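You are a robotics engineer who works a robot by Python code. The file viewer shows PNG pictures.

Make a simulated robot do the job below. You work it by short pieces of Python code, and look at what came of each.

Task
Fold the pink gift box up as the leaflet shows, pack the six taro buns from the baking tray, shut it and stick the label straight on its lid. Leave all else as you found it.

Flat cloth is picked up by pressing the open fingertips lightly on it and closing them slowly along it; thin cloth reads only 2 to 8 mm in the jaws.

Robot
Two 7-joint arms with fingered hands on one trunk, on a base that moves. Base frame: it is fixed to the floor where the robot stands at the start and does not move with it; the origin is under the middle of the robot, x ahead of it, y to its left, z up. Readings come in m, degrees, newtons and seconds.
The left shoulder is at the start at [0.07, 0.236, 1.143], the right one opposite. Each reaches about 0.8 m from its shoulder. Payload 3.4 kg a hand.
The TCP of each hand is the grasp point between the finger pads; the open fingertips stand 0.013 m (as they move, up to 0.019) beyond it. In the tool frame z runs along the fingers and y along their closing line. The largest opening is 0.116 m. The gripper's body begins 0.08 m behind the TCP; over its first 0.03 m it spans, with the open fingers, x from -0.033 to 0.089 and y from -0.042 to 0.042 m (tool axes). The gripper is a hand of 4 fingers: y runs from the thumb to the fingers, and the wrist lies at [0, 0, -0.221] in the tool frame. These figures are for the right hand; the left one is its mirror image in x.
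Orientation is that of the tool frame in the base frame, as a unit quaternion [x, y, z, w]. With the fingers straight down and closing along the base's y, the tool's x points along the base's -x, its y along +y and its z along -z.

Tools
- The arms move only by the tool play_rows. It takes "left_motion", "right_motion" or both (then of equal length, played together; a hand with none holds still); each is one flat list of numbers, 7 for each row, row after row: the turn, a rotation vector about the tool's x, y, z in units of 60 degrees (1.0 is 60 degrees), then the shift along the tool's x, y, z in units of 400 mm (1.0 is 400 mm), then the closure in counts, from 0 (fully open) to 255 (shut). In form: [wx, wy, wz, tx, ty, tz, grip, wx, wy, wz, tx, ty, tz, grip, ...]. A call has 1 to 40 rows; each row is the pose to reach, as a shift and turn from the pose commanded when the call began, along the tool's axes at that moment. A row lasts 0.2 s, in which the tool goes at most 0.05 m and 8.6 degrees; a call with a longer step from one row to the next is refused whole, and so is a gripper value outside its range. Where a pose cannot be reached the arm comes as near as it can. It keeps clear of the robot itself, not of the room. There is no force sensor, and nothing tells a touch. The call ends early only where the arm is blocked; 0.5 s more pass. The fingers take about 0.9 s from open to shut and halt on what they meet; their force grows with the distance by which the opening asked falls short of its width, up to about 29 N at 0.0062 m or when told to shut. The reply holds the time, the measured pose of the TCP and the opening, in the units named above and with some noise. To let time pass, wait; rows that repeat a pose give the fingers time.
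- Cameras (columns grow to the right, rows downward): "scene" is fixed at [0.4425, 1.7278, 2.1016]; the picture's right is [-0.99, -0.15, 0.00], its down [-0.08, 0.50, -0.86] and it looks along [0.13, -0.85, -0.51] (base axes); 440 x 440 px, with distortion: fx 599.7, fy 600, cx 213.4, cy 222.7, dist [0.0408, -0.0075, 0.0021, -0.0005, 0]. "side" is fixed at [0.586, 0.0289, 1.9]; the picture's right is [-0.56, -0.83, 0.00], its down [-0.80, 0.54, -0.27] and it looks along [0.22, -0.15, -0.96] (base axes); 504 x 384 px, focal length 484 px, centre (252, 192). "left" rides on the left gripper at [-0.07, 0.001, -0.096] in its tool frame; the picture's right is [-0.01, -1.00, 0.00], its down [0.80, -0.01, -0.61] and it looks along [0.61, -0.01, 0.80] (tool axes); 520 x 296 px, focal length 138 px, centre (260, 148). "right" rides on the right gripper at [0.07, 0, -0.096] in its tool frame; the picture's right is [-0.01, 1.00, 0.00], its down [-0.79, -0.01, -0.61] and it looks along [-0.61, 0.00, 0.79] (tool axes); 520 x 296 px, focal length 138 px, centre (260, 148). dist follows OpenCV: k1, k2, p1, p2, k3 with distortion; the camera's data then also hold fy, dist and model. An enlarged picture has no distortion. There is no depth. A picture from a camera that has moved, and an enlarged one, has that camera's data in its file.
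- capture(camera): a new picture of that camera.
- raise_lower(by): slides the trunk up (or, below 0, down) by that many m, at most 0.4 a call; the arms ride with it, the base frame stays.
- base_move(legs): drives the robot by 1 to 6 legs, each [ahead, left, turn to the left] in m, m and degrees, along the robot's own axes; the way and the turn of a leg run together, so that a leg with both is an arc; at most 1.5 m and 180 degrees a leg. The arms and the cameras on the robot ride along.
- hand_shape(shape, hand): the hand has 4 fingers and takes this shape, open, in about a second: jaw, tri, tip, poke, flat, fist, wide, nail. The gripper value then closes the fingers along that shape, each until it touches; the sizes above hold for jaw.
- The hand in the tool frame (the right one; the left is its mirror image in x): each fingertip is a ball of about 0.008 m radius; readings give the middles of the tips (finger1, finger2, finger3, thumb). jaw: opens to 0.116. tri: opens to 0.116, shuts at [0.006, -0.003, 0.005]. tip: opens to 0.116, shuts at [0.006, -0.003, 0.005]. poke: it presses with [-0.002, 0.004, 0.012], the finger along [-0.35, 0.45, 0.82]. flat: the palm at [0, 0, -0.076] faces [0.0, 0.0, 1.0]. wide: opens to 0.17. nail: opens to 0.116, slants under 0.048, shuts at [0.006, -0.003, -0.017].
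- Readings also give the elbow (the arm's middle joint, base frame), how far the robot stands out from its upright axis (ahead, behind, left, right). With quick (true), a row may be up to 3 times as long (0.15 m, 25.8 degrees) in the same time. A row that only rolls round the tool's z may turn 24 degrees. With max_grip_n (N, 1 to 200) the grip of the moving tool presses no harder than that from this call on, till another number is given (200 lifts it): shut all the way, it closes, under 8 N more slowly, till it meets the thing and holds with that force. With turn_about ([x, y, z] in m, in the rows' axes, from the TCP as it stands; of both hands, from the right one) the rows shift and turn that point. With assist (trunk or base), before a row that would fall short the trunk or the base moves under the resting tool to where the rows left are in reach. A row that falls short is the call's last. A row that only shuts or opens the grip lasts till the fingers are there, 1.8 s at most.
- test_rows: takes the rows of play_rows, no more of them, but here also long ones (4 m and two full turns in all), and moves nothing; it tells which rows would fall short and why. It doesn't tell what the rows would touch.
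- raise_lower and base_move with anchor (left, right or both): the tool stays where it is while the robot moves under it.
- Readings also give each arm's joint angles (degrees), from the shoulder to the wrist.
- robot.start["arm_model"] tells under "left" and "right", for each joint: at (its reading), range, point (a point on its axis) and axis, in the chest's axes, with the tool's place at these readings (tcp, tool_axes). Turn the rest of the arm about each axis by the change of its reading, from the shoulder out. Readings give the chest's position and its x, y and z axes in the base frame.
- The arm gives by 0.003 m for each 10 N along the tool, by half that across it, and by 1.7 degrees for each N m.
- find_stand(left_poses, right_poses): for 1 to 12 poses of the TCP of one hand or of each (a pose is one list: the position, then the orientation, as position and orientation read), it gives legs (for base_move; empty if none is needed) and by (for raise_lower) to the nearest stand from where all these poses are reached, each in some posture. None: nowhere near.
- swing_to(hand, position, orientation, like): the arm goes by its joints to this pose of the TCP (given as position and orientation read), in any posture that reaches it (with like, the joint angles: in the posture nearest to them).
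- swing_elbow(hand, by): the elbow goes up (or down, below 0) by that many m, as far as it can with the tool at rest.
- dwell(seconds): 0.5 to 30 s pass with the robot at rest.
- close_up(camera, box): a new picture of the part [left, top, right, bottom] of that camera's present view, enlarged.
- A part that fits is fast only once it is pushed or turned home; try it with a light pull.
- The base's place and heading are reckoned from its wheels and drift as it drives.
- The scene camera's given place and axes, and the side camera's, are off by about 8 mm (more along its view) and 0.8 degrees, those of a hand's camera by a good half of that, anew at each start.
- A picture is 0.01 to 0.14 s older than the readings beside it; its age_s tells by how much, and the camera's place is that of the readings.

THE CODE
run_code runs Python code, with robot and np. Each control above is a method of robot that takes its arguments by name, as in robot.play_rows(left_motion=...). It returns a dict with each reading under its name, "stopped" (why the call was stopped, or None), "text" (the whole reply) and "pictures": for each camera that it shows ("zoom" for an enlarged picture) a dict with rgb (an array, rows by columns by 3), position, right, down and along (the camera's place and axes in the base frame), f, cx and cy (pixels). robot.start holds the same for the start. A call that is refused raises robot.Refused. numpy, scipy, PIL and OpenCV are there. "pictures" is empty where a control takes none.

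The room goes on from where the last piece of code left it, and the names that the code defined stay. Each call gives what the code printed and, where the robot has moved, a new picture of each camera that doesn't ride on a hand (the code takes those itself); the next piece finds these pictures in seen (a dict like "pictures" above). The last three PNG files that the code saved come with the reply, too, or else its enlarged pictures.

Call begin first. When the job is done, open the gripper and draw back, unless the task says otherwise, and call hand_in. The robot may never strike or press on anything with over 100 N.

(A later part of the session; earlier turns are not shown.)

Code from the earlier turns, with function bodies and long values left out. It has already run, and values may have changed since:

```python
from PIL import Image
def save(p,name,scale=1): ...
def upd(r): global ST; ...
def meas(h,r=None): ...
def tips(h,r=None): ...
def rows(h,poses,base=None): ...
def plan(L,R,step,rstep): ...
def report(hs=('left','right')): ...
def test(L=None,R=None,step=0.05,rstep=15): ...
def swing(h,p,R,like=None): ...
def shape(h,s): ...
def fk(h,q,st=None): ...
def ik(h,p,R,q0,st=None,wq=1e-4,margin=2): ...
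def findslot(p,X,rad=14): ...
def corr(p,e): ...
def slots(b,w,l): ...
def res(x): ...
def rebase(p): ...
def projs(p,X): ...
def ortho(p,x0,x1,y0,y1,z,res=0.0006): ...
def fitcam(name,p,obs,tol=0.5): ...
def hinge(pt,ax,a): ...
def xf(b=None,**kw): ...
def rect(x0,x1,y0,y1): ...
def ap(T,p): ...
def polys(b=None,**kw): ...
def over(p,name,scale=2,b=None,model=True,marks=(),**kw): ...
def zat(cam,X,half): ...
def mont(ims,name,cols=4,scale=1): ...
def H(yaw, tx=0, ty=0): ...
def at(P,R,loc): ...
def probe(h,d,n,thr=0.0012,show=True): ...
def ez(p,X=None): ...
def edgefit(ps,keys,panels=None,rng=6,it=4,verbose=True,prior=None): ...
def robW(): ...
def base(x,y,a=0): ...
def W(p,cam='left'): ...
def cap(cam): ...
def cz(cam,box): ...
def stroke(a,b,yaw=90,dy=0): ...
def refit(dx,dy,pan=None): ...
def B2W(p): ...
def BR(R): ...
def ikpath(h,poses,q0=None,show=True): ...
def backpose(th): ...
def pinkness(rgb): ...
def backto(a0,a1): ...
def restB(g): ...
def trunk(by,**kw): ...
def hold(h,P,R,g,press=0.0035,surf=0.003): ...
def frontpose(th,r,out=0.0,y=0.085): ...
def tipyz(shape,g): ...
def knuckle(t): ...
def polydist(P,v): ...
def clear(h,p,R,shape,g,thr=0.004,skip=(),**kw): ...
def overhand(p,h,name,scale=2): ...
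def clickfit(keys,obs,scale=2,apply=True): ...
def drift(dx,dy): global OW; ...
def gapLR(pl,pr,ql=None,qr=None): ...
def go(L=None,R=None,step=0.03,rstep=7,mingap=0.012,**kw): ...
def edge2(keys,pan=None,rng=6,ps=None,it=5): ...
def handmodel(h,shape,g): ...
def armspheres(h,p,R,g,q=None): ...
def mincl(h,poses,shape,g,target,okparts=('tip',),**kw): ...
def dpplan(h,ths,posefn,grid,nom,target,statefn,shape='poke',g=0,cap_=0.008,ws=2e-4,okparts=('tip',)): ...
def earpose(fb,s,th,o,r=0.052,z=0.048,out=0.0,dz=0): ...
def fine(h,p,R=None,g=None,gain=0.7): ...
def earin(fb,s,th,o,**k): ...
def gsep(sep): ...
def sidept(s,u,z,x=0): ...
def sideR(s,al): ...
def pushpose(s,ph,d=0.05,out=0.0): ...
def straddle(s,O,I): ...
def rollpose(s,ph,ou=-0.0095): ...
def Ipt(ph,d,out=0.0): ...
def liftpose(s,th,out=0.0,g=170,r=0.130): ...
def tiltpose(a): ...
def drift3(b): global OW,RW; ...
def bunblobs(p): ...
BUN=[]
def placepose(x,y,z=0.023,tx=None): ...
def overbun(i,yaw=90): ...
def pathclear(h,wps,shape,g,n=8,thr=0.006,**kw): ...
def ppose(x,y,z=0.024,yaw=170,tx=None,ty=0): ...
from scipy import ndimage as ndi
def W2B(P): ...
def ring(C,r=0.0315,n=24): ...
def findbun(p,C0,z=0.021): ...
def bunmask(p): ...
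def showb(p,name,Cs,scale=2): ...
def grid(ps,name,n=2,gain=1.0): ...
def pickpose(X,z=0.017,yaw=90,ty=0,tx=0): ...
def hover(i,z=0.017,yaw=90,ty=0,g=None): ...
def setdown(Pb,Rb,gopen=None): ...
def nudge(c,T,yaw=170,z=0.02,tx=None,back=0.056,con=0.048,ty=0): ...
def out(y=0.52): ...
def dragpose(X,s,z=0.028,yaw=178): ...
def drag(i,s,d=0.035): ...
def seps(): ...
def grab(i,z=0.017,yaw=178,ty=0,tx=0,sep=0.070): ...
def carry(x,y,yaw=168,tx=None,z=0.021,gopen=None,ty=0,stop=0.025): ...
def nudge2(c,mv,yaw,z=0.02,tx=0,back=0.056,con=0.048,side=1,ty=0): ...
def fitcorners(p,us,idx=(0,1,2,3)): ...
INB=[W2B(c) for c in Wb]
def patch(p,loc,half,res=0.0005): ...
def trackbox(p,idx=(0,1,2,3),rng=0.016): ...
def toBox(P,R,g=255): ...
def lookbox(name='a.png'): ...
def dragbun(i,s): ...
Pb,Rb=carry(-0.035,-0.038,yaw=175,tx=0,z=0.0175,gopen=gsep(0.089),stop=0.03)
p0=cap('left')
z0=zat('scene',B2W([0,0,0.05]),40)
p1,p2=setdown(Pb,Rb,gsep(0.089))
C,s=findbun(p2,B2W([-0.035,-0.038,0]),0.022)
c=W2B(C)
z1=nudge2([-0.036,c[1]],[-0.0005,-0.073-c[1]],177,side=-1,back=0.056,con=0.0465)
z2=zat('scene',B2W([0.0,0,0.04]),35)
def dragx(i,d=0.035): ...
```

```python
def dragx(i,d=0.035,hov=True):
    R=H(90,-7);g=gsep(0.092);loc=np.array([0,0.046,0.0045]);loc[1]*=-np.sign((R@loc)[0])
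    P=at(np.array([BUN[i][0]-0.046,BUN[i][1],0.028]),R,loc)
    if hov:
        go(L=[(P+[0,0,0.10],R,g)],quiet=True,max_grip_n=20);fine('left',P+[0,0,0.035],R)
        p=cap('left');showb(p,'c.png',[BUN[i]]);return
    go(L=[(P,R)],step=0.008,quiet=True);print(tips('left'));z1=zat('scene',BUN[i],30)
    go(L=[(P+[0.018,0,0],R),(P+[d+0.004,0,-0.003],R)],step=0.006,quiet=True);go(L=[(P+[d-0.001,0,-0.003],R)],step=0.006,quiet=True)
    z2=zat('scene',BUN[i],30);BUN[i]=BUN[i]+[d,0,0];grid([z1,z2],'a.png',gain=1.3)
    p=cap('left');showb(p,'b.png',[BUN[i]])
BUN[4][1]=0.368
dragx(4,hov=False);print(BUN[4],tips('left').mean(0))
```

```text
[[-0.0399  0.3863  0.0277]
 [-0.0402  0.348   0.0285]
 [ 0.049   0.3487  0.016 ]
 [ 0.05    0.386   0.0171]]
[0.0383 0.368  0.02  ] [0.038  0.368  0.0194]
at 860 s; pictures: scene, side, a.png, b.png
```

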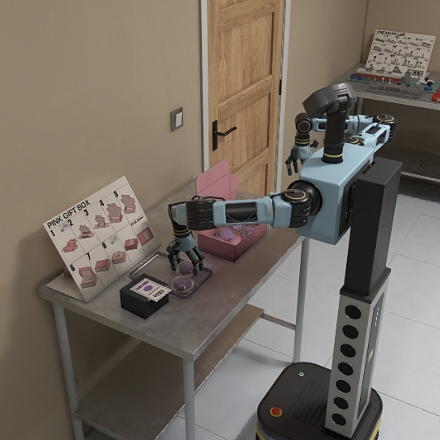

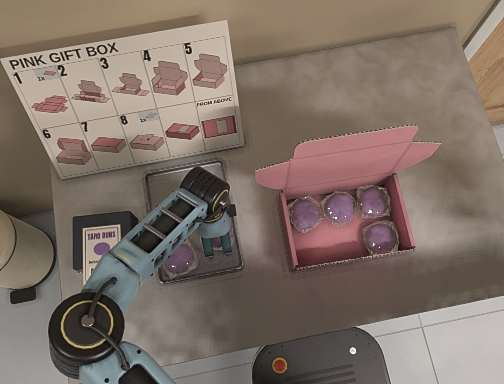

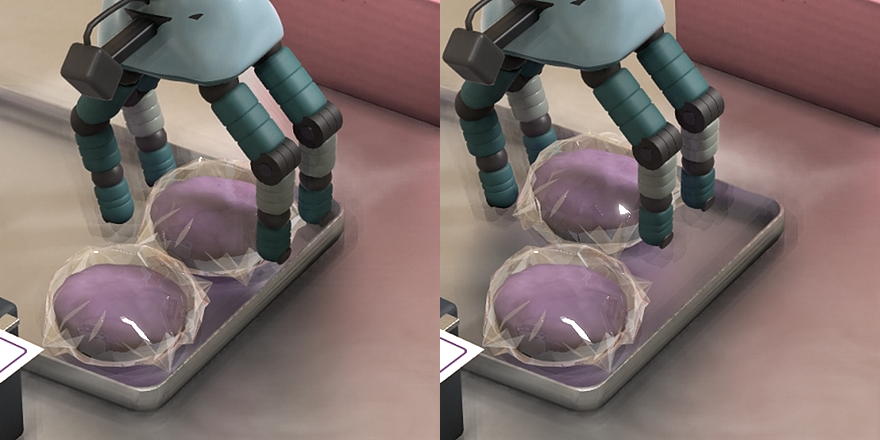

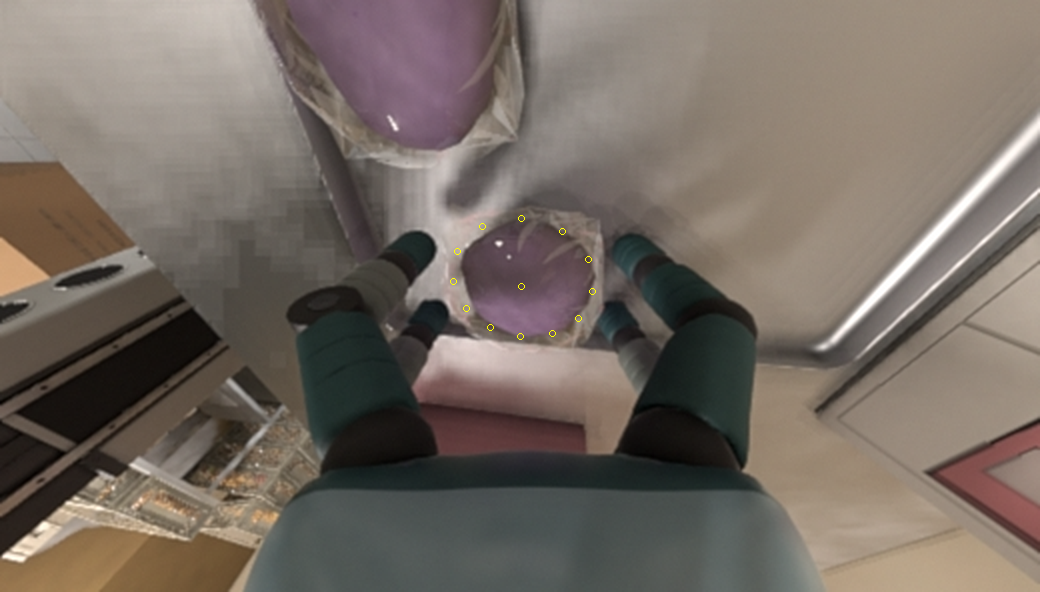

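```python
BUN[4]=np.array([0.040,0.368,0.02])
grab(4,0.016,yaw=90)
```

```text
[[-0.0034  0.387   0.0157]
 [-0.0042  0.3489  0.0162]
 [ 0.0873  0.3482  0.0158]
 [ 0.0877  0.3863  0.0167]]
(0.0735, 0.0745)
(0.0735, 0.0745)
(0.0735, 0.0745)
(0.0735, 0.0745)
at 867 s; pictures: scene, side, a.png, b.png
```

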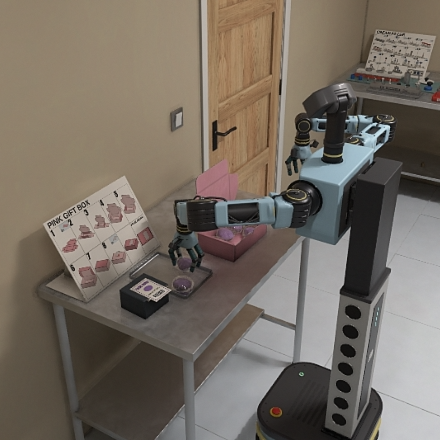

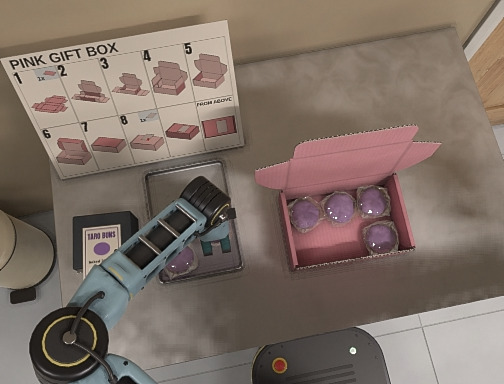

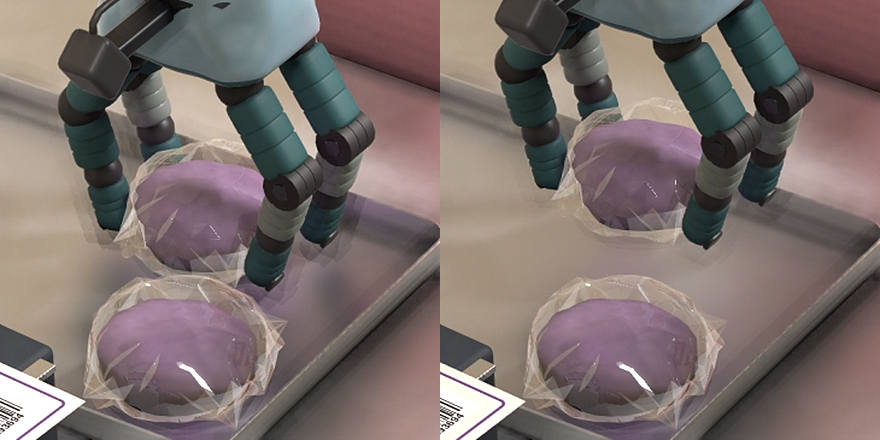

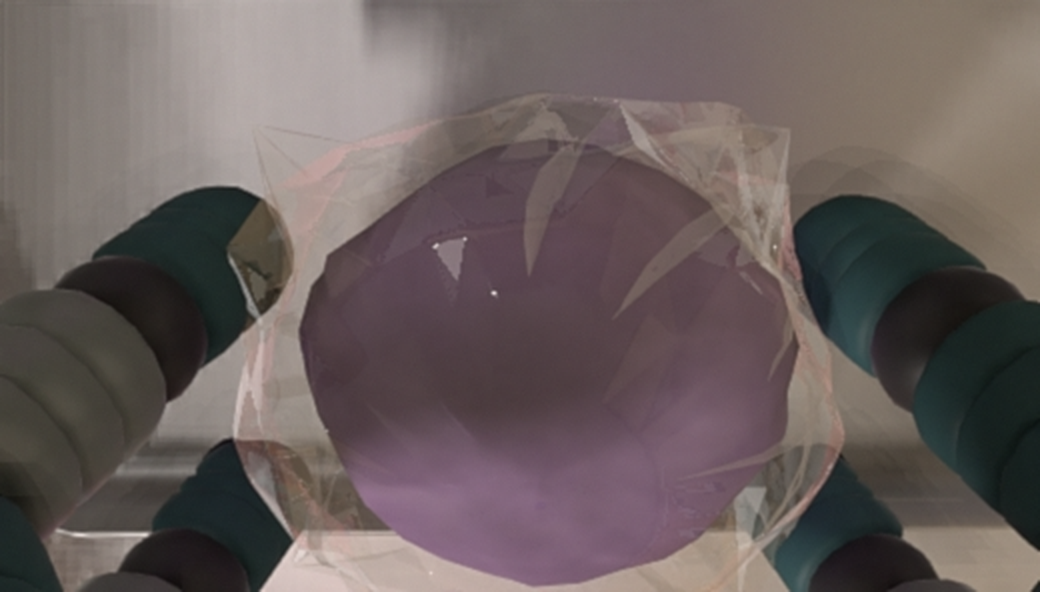

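```python
Pb,Rb=carry(-0.034,0.038,yaw=174,tx=0,z=0.018,gopen=gsep(0.089),stop=0.03)
p1,p2=setdown(Pb,Rb,gsep(0.089))
C,s=findbun(p2,B2W([-0.035,0.038,0]),0.022);c=W2B(C);print(c,s);showb(p2,'a.png',[B2W([-0.034,0.038,0.022])]+[B2W(c_) for c_ in INB]);save(p1,'b.png',2)
save(zat('scene',B2W([0.0,0,0.04]),35),'c.png',2)
```

```text
({}, {})
[ 49.  86. 144. 163. 164. 164.]
left p [-0.0249  0.1377  0.0521] err mm [ 1.3  0.1 -0.4] rot 0.2 gap 0.0576 q [98.1, 11.9, -117.1, 98.5, -85.5, 63.7, 164.4] elb [-0.09  0.41  0.4 ]
[[-0.0512  0.0951  0.0171]
 [-0.0136  0.0902  0.0174]
 [-0.0009  0.1776  0.0176]
 [-0.0375  0.1827  0.0175]]
[-0.03    0.0392  0.022 ] 0.6021375319732984
at 881 s; pictures: scene, side, a.png, b.png, c.png
```

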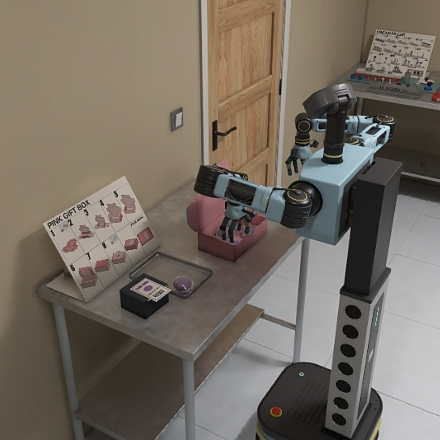

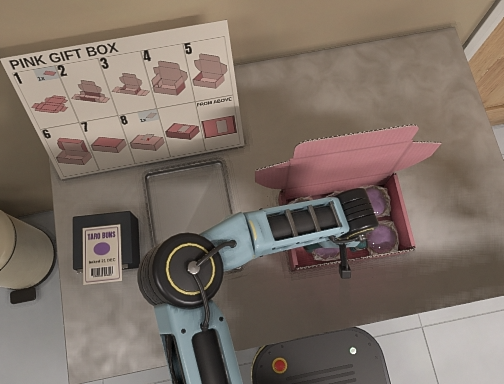

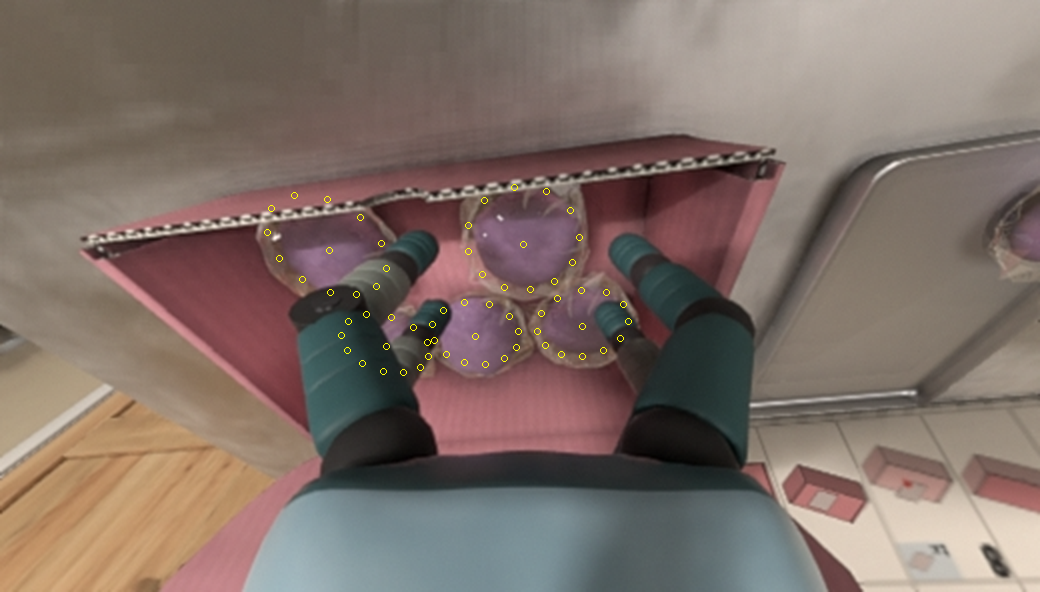

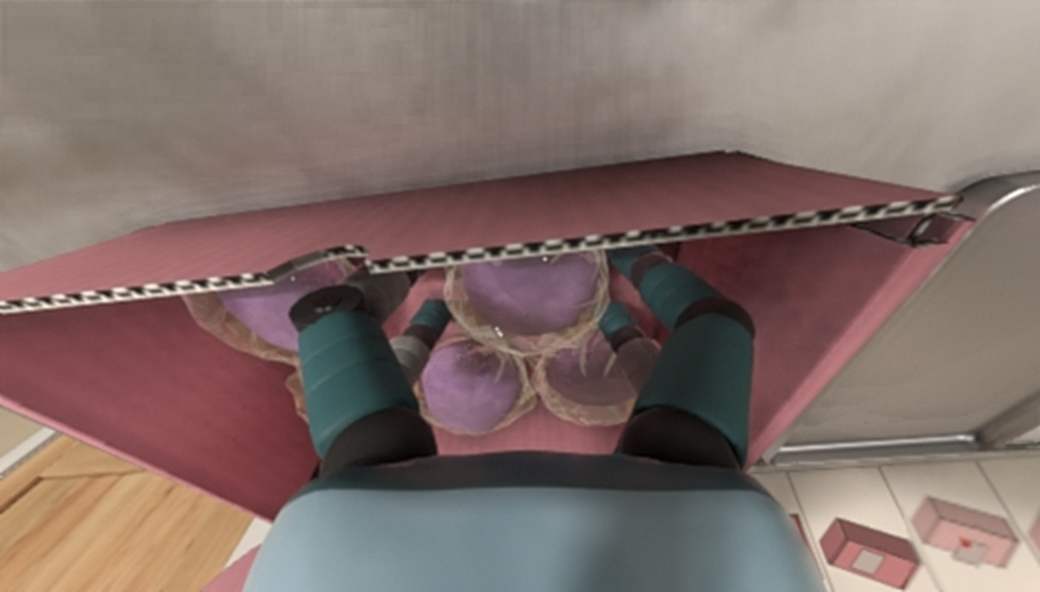

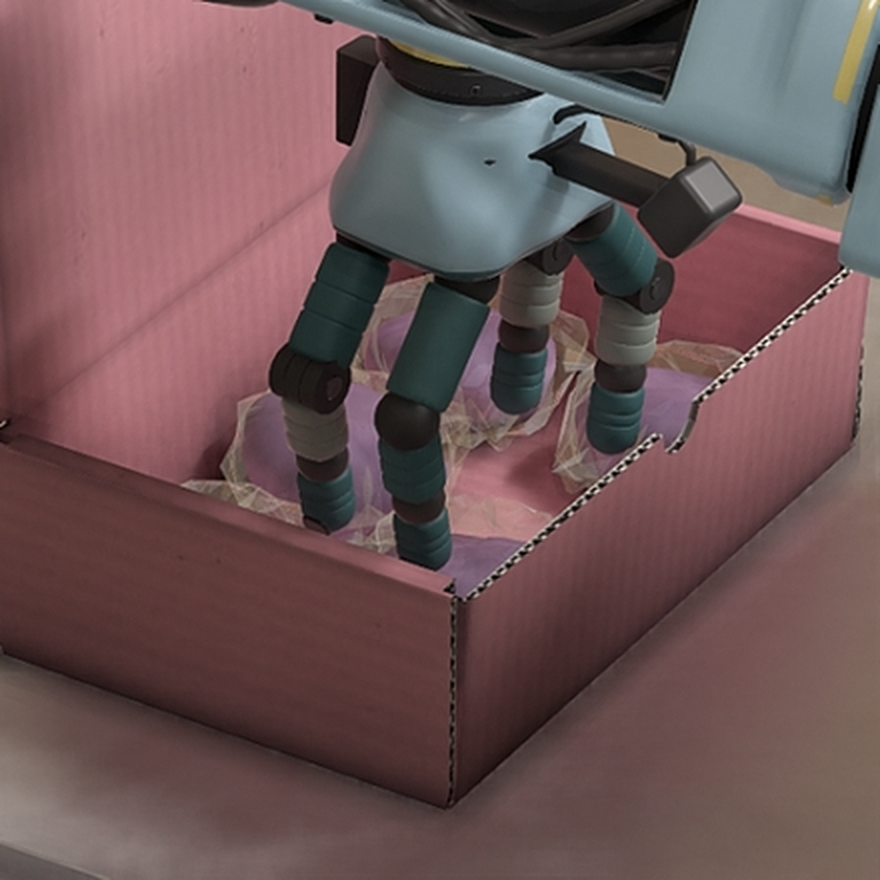

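```python
z1=nudge2([-0.035,0.039],[-0.001,0.035],176,side=1,back=0.055,con=0.0465)
INB.append(np.array([-0.036,0.074,0.022]))
def bunmask(p):
    a=p['rgb'].astype(float);r,g,b=a[...,0],a[...,1],a[...,2]
    m=(b>0.76*r)&(b>1.12*g)&(r>1.08*g)&(a.sum(2)>70)
    hi=(b>0.85*r)&(b>0.97*g)&(a.sum(2)>430)
    return m|(hi&ndi.binary_dilation(m,iterations=4))
out();z=lookbox();Image.fromarray((bunmask(z)*255).astype('uint8')).save('b.png')
```

```text
{}
[-0.0388  0.026   0.0197]
{}
0 0.96 [0.5 0. ] | 1 0.98 [0. 0.] | 2 0.79 [0. 0.] | 3 0.96 [0. 0.] | box [ 0.0064  0.0983 -2.2563] res mm [-0.3 -0.   0.  -0.1  0.2  0.1  0.   0.1]
0 [ 0.0384 -0.075   0.022 ] 0.82
1 [0.037 0.077 0.022] 0.84
2 [ 0.0358 -0.0024  0.022 ] 0.79
3 [-0.039  -0.0739  0.022 ] 0.78
4 [-0.0372  0.078   0.022 ] 0.78
at 896 s; pictures: scene, side, a.png, b.png
```

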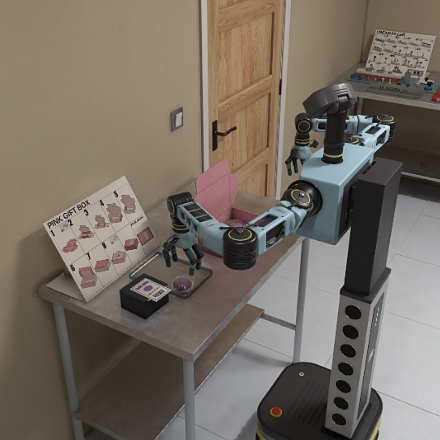

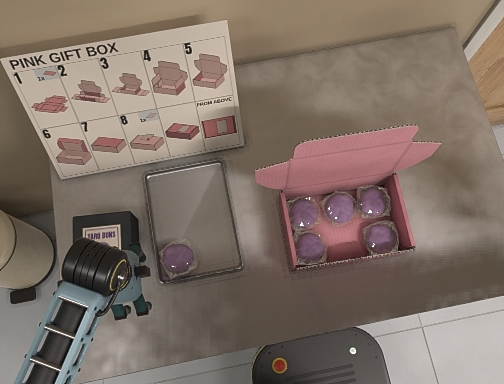

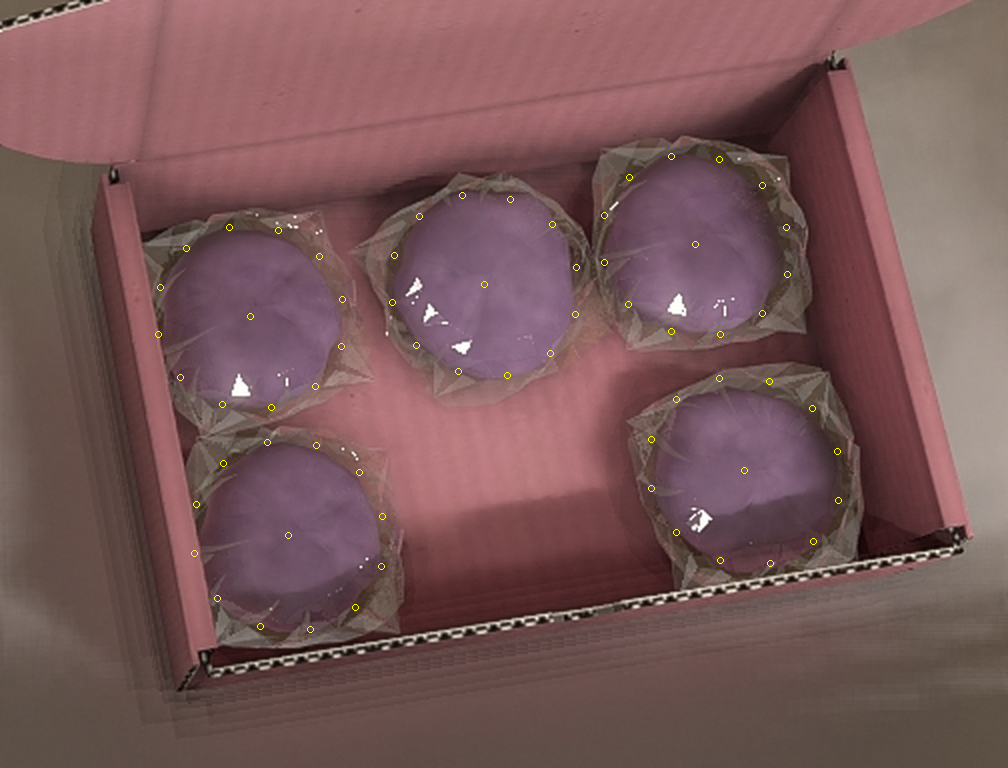

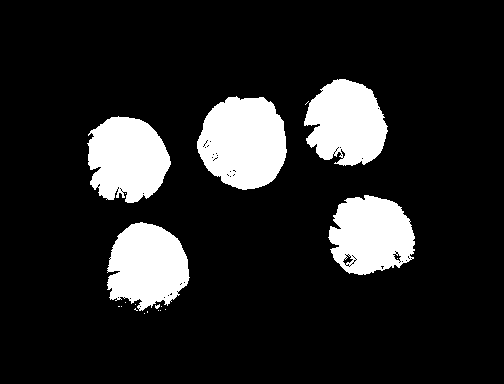

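```python
BUN[5]=np.array([0.004,0.4525,0.02]);dragx(5)
```

```text
at 899 s; pictures: scene, side, c.png
```

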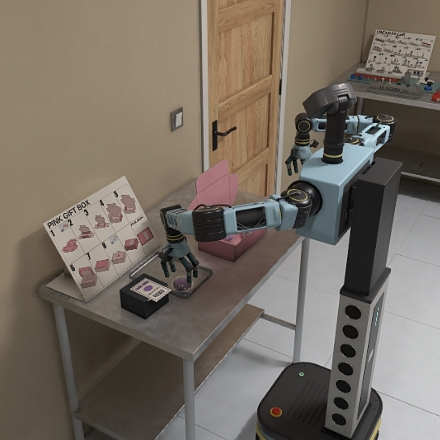

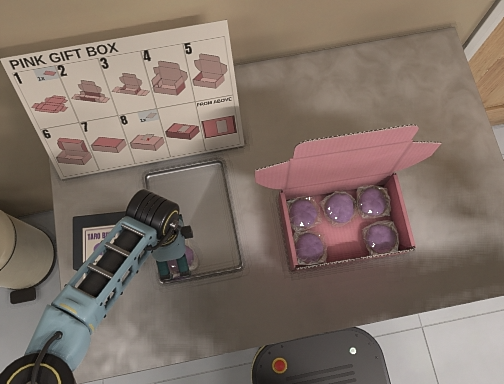

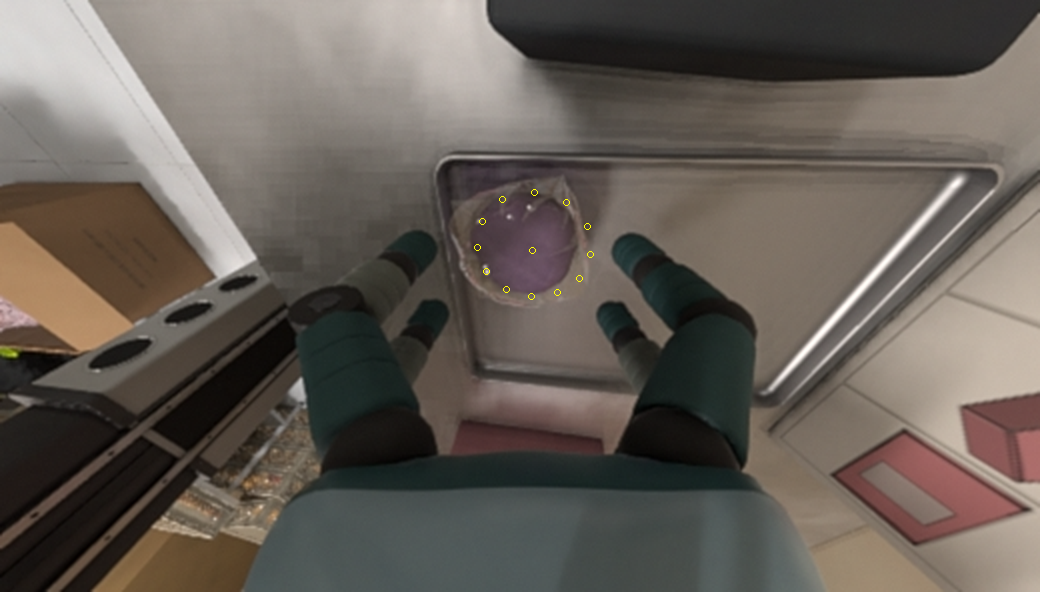

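```python
BUN[5]=np.array([0.0,0.4535,0.02]);dragx(5,hov=False);print(BUN[5],tips('left').mean(0))
```

```text
[[-0.0444  0.4728  0.0263]
 [-0.0451  0.4353  0.0258]
 [ 0.0454  0.4353  0.0151]
 [ 0.0458  0.4728  0.0147]]
[0.035  0.4535 0.02  ] [0.0349 0.4537 0.0185]
at 904 s; pictures: scene, side, a.png, b.png
```

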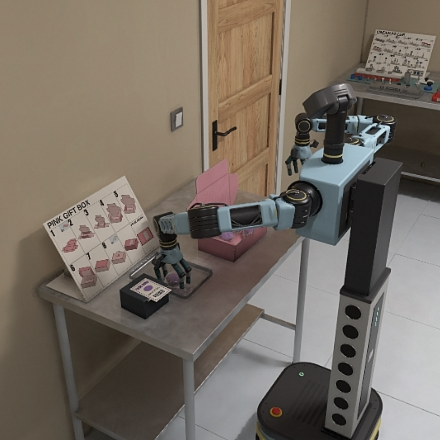

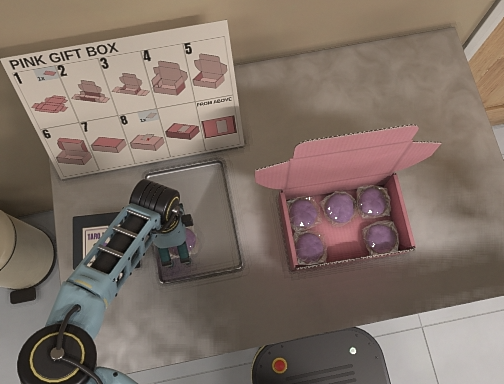

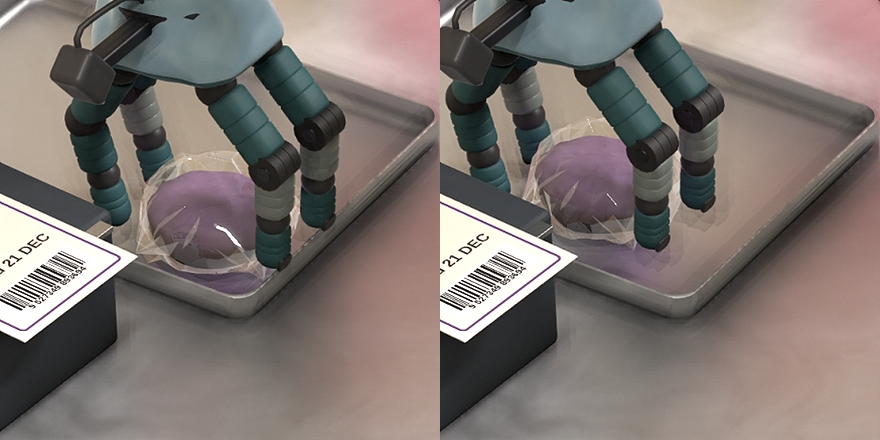

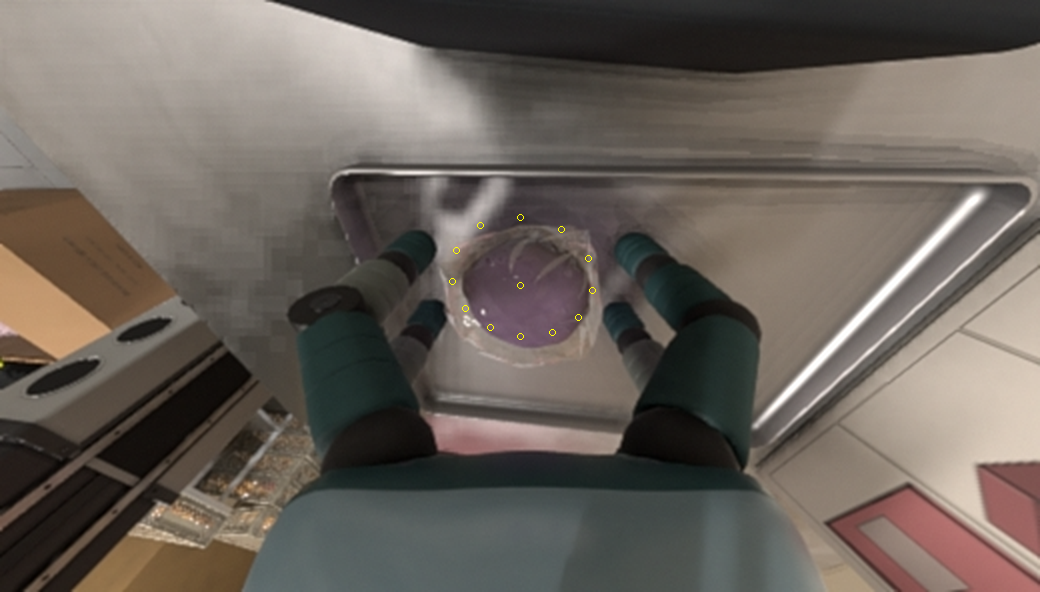

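```python
BUN[5]=np.array([0.0365,0.4455,0.02])
grab(5,0.0175,yaw=90,sep=0.068)
```

```text
[[-0.0096  0.4649  0.0145]
 [-0.0104  0.4267  0.015 ]
 [ 0.0813  0.425   0.0157]
 [ 0.0817  0.4643  0.015 ]]
(0.0739, 0.0748)
(0.0726, 0.0748)
(0.0726, 0.0748)
(0.0726, 0.0748)
at 912 s; pictures: scene, side, a.png, b.png
```

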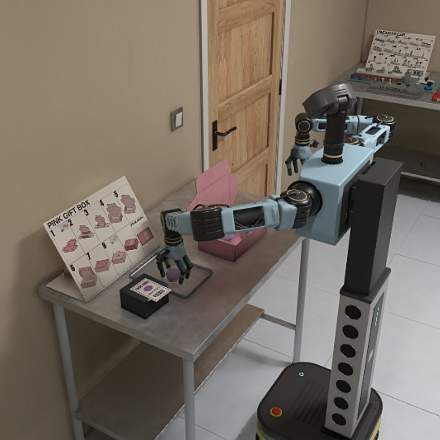

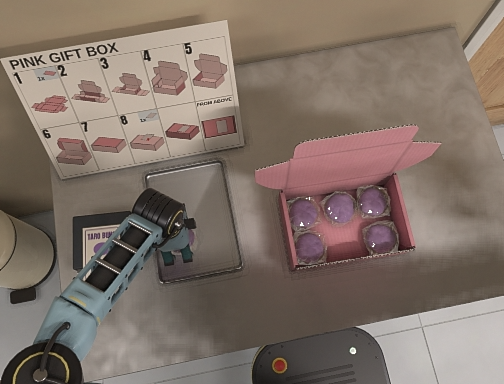

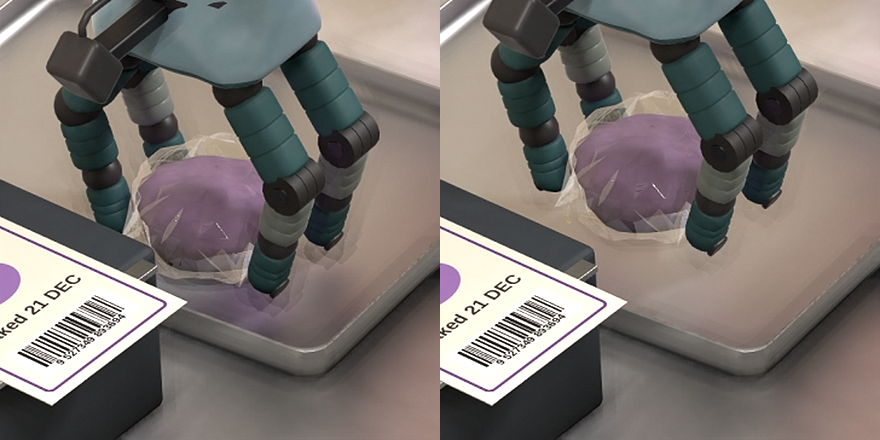

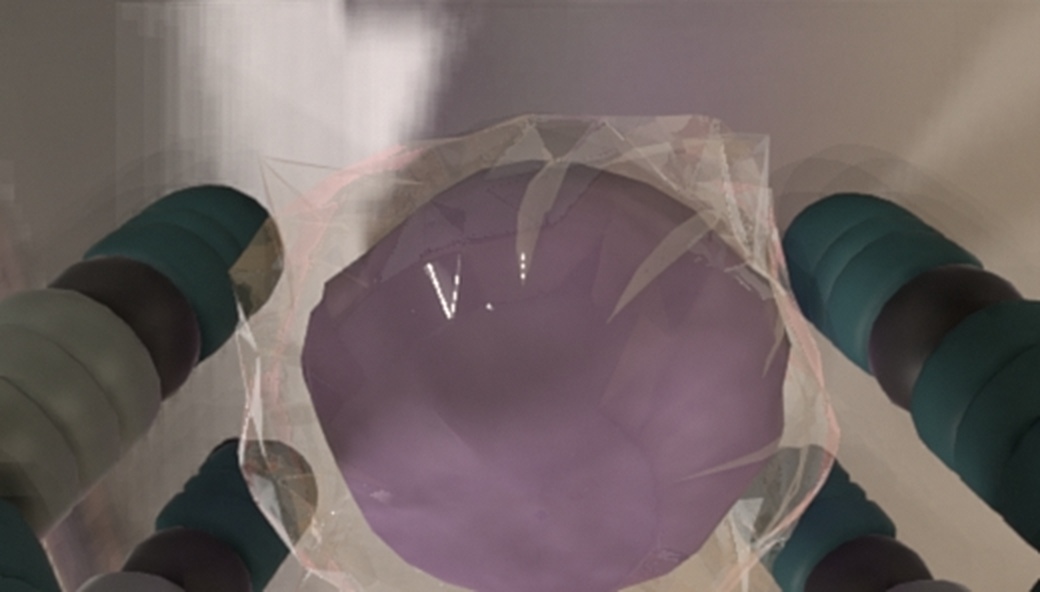

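```python
Pb,Rb=carry(-0.038,0.002,yaw=177,tx=0,z=0.020,gopen=gsep(0.083),stop=0.028)
upd(robot.dwell(seconds=0.5));print([W2B(t) for t in tips('left')],W2B(meas('left')[0]))
p0=cap('left');showb(p0,'a.png',[B2W(c) for c in INB]);save(zat('scene',B2W([0.0,0,0.04]),35),'b.png',2)
```

```text
({}, {})
[ 42.  87. 146. 168. 169. 169.]
left p [-0.0322  0.1009  0.0522] err mm [-0.7 -0.9 -0.3] rot 0.3 gap 0.057 q [97.3, 4.8, -116.5, 93.3, -83.8, 63.8, 169.2] elb [-0.09  0.37  0.41]
[array([-0.06  , -0.0345,  0.0473]), array([-0.0216, -0.0366,  0.0477]), array([-0.0168,  0.0348,  0.0476]), array([-0.0561,  0.038 ,  0.0469])] [-0.0385  0.0009  0.0523]
at 928 s; pictures: scene, side, a.png, b.png
```

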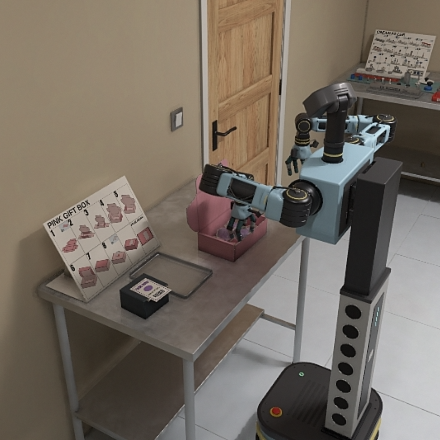

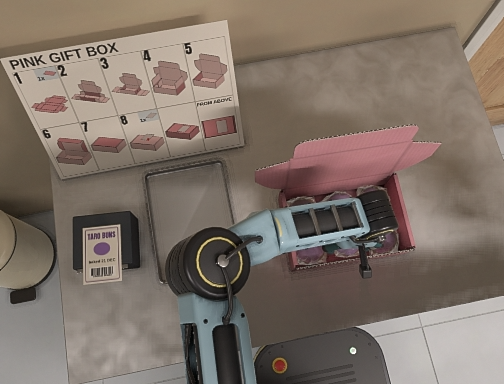

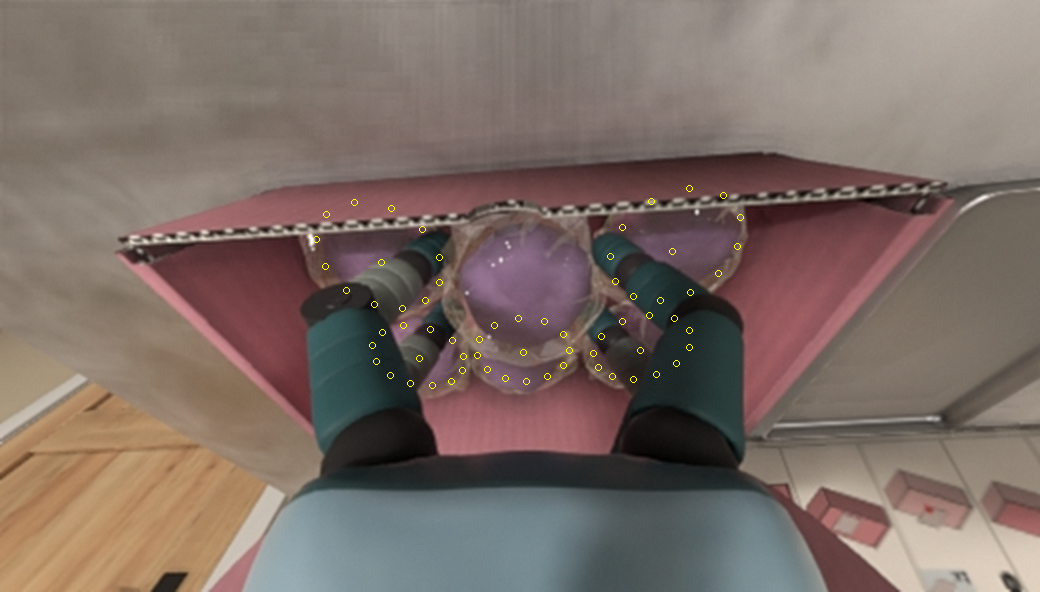

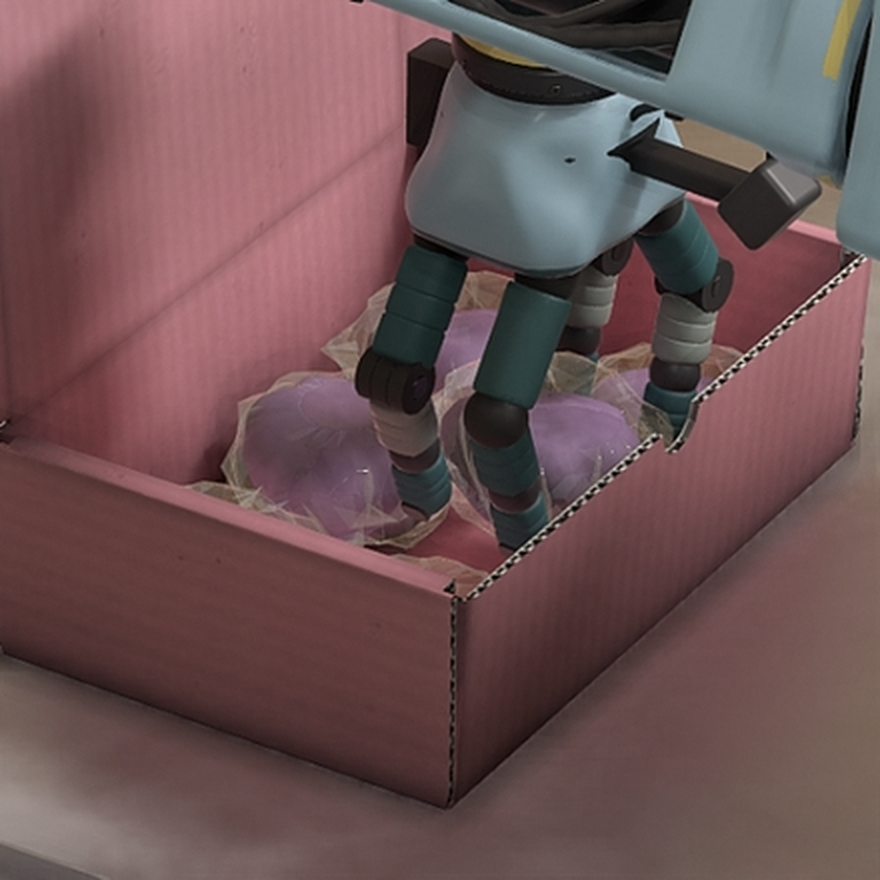

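```python
zs=[]
Pb=Pb+[0.001,0.001,0]
for dz in (0.012,0.002):
    go(L=[(Pb+[0,0,dz],Rb)],step=0.004,quiet=True);zs.append(zat('scene',B2W([-0.02,0,0.04]),30))
p1=cap('left');save(p1,'b.png',2)
go(L=[(None,None,gsep(0.083))],quiet=True);print(seps());zs.append(zat('scene',B2W([-0.02,0,0.04]),30))
go(L=[(Pb+[0,0,0.014],Rb)],step=0.003,quiet=True);zs.append(zat('scene',B2W([-0.02,0,0.04]),30))
grid(zs,'a.png',gain=1.3);save(cap('left'),'c.png',2)
```

```text
(0.0838, 0.0822)
at 940 s; pictures: scene, side, b.png, a.png, c.png
```

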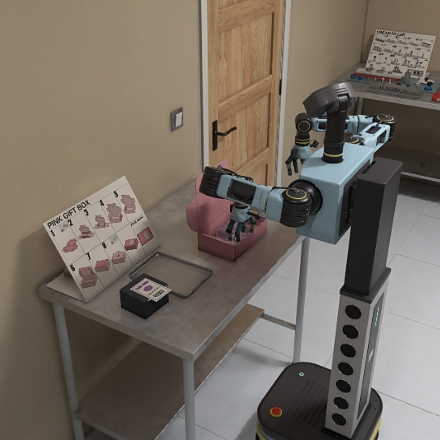

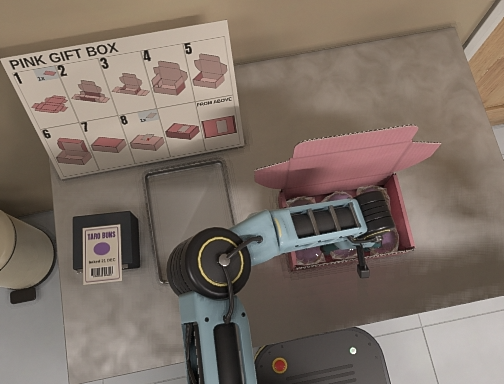

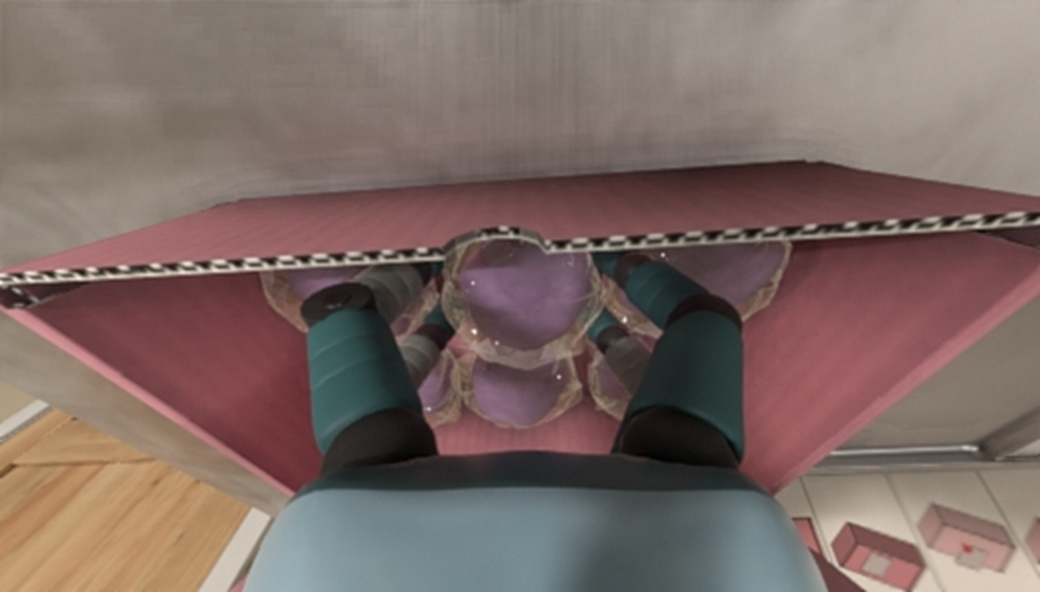

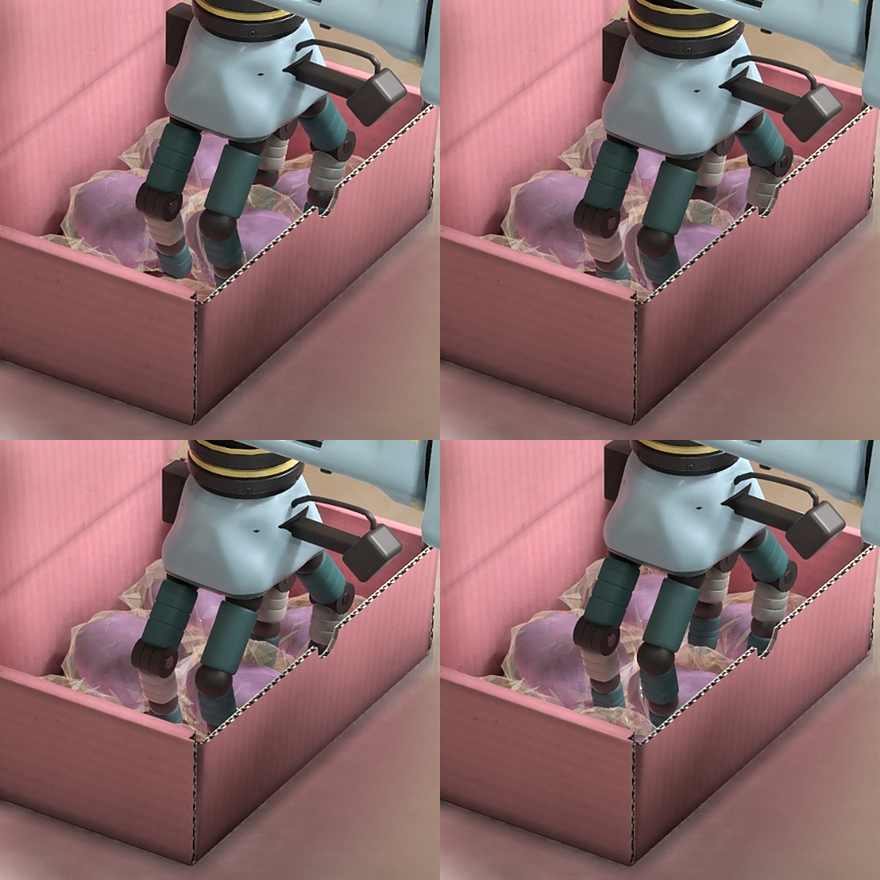

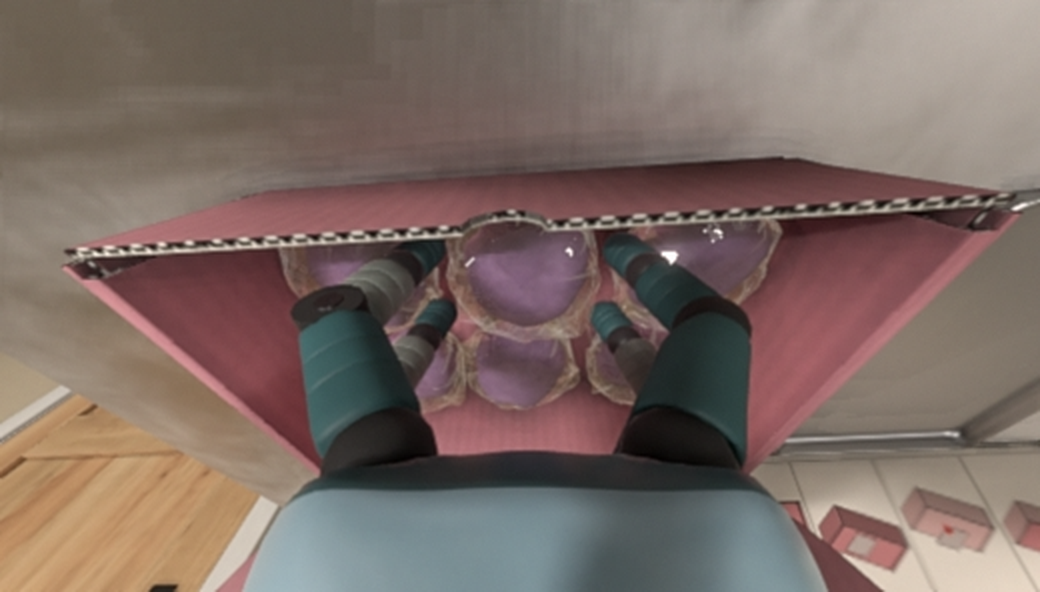

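```python
go(L=[(Pb+[0,0,0.045],Rb)],step=0.005,quiet=True);save(cap('left'),'c.png',2)
INB.append(np.array([-0.037,0.002,0.022]))
out();z=lookbox();save(z,'b.png',2)
```

```text
{}
0 0.95 [0.5 0.5] | 1 0.98 [-0.5  0.5] | 2 0.96 [0.5 1. ] | 3 0.96 [-0.5  1.5] | box [ 0.0064  0.0992 -2.5082] res mm [ 0.   0.  -0.   0.   0.   0.2 -0.  -0.3]
0 [ 0.0394 -0.074   0.022 ] 0.82
1 [0.037 0.078 0.022] 0.86
2 [ 0.0359 -0.0034  0.022 ] 0.79
3 [-0.038  -0.0728  0.022 ] 0.77
4 [-0.0388  0.0709  0.022 ] 0.79
5 [-0.036  0.003  0.022] 0.81
at 946 s; pictures: scene, side, c.png, a.png, b.png
```

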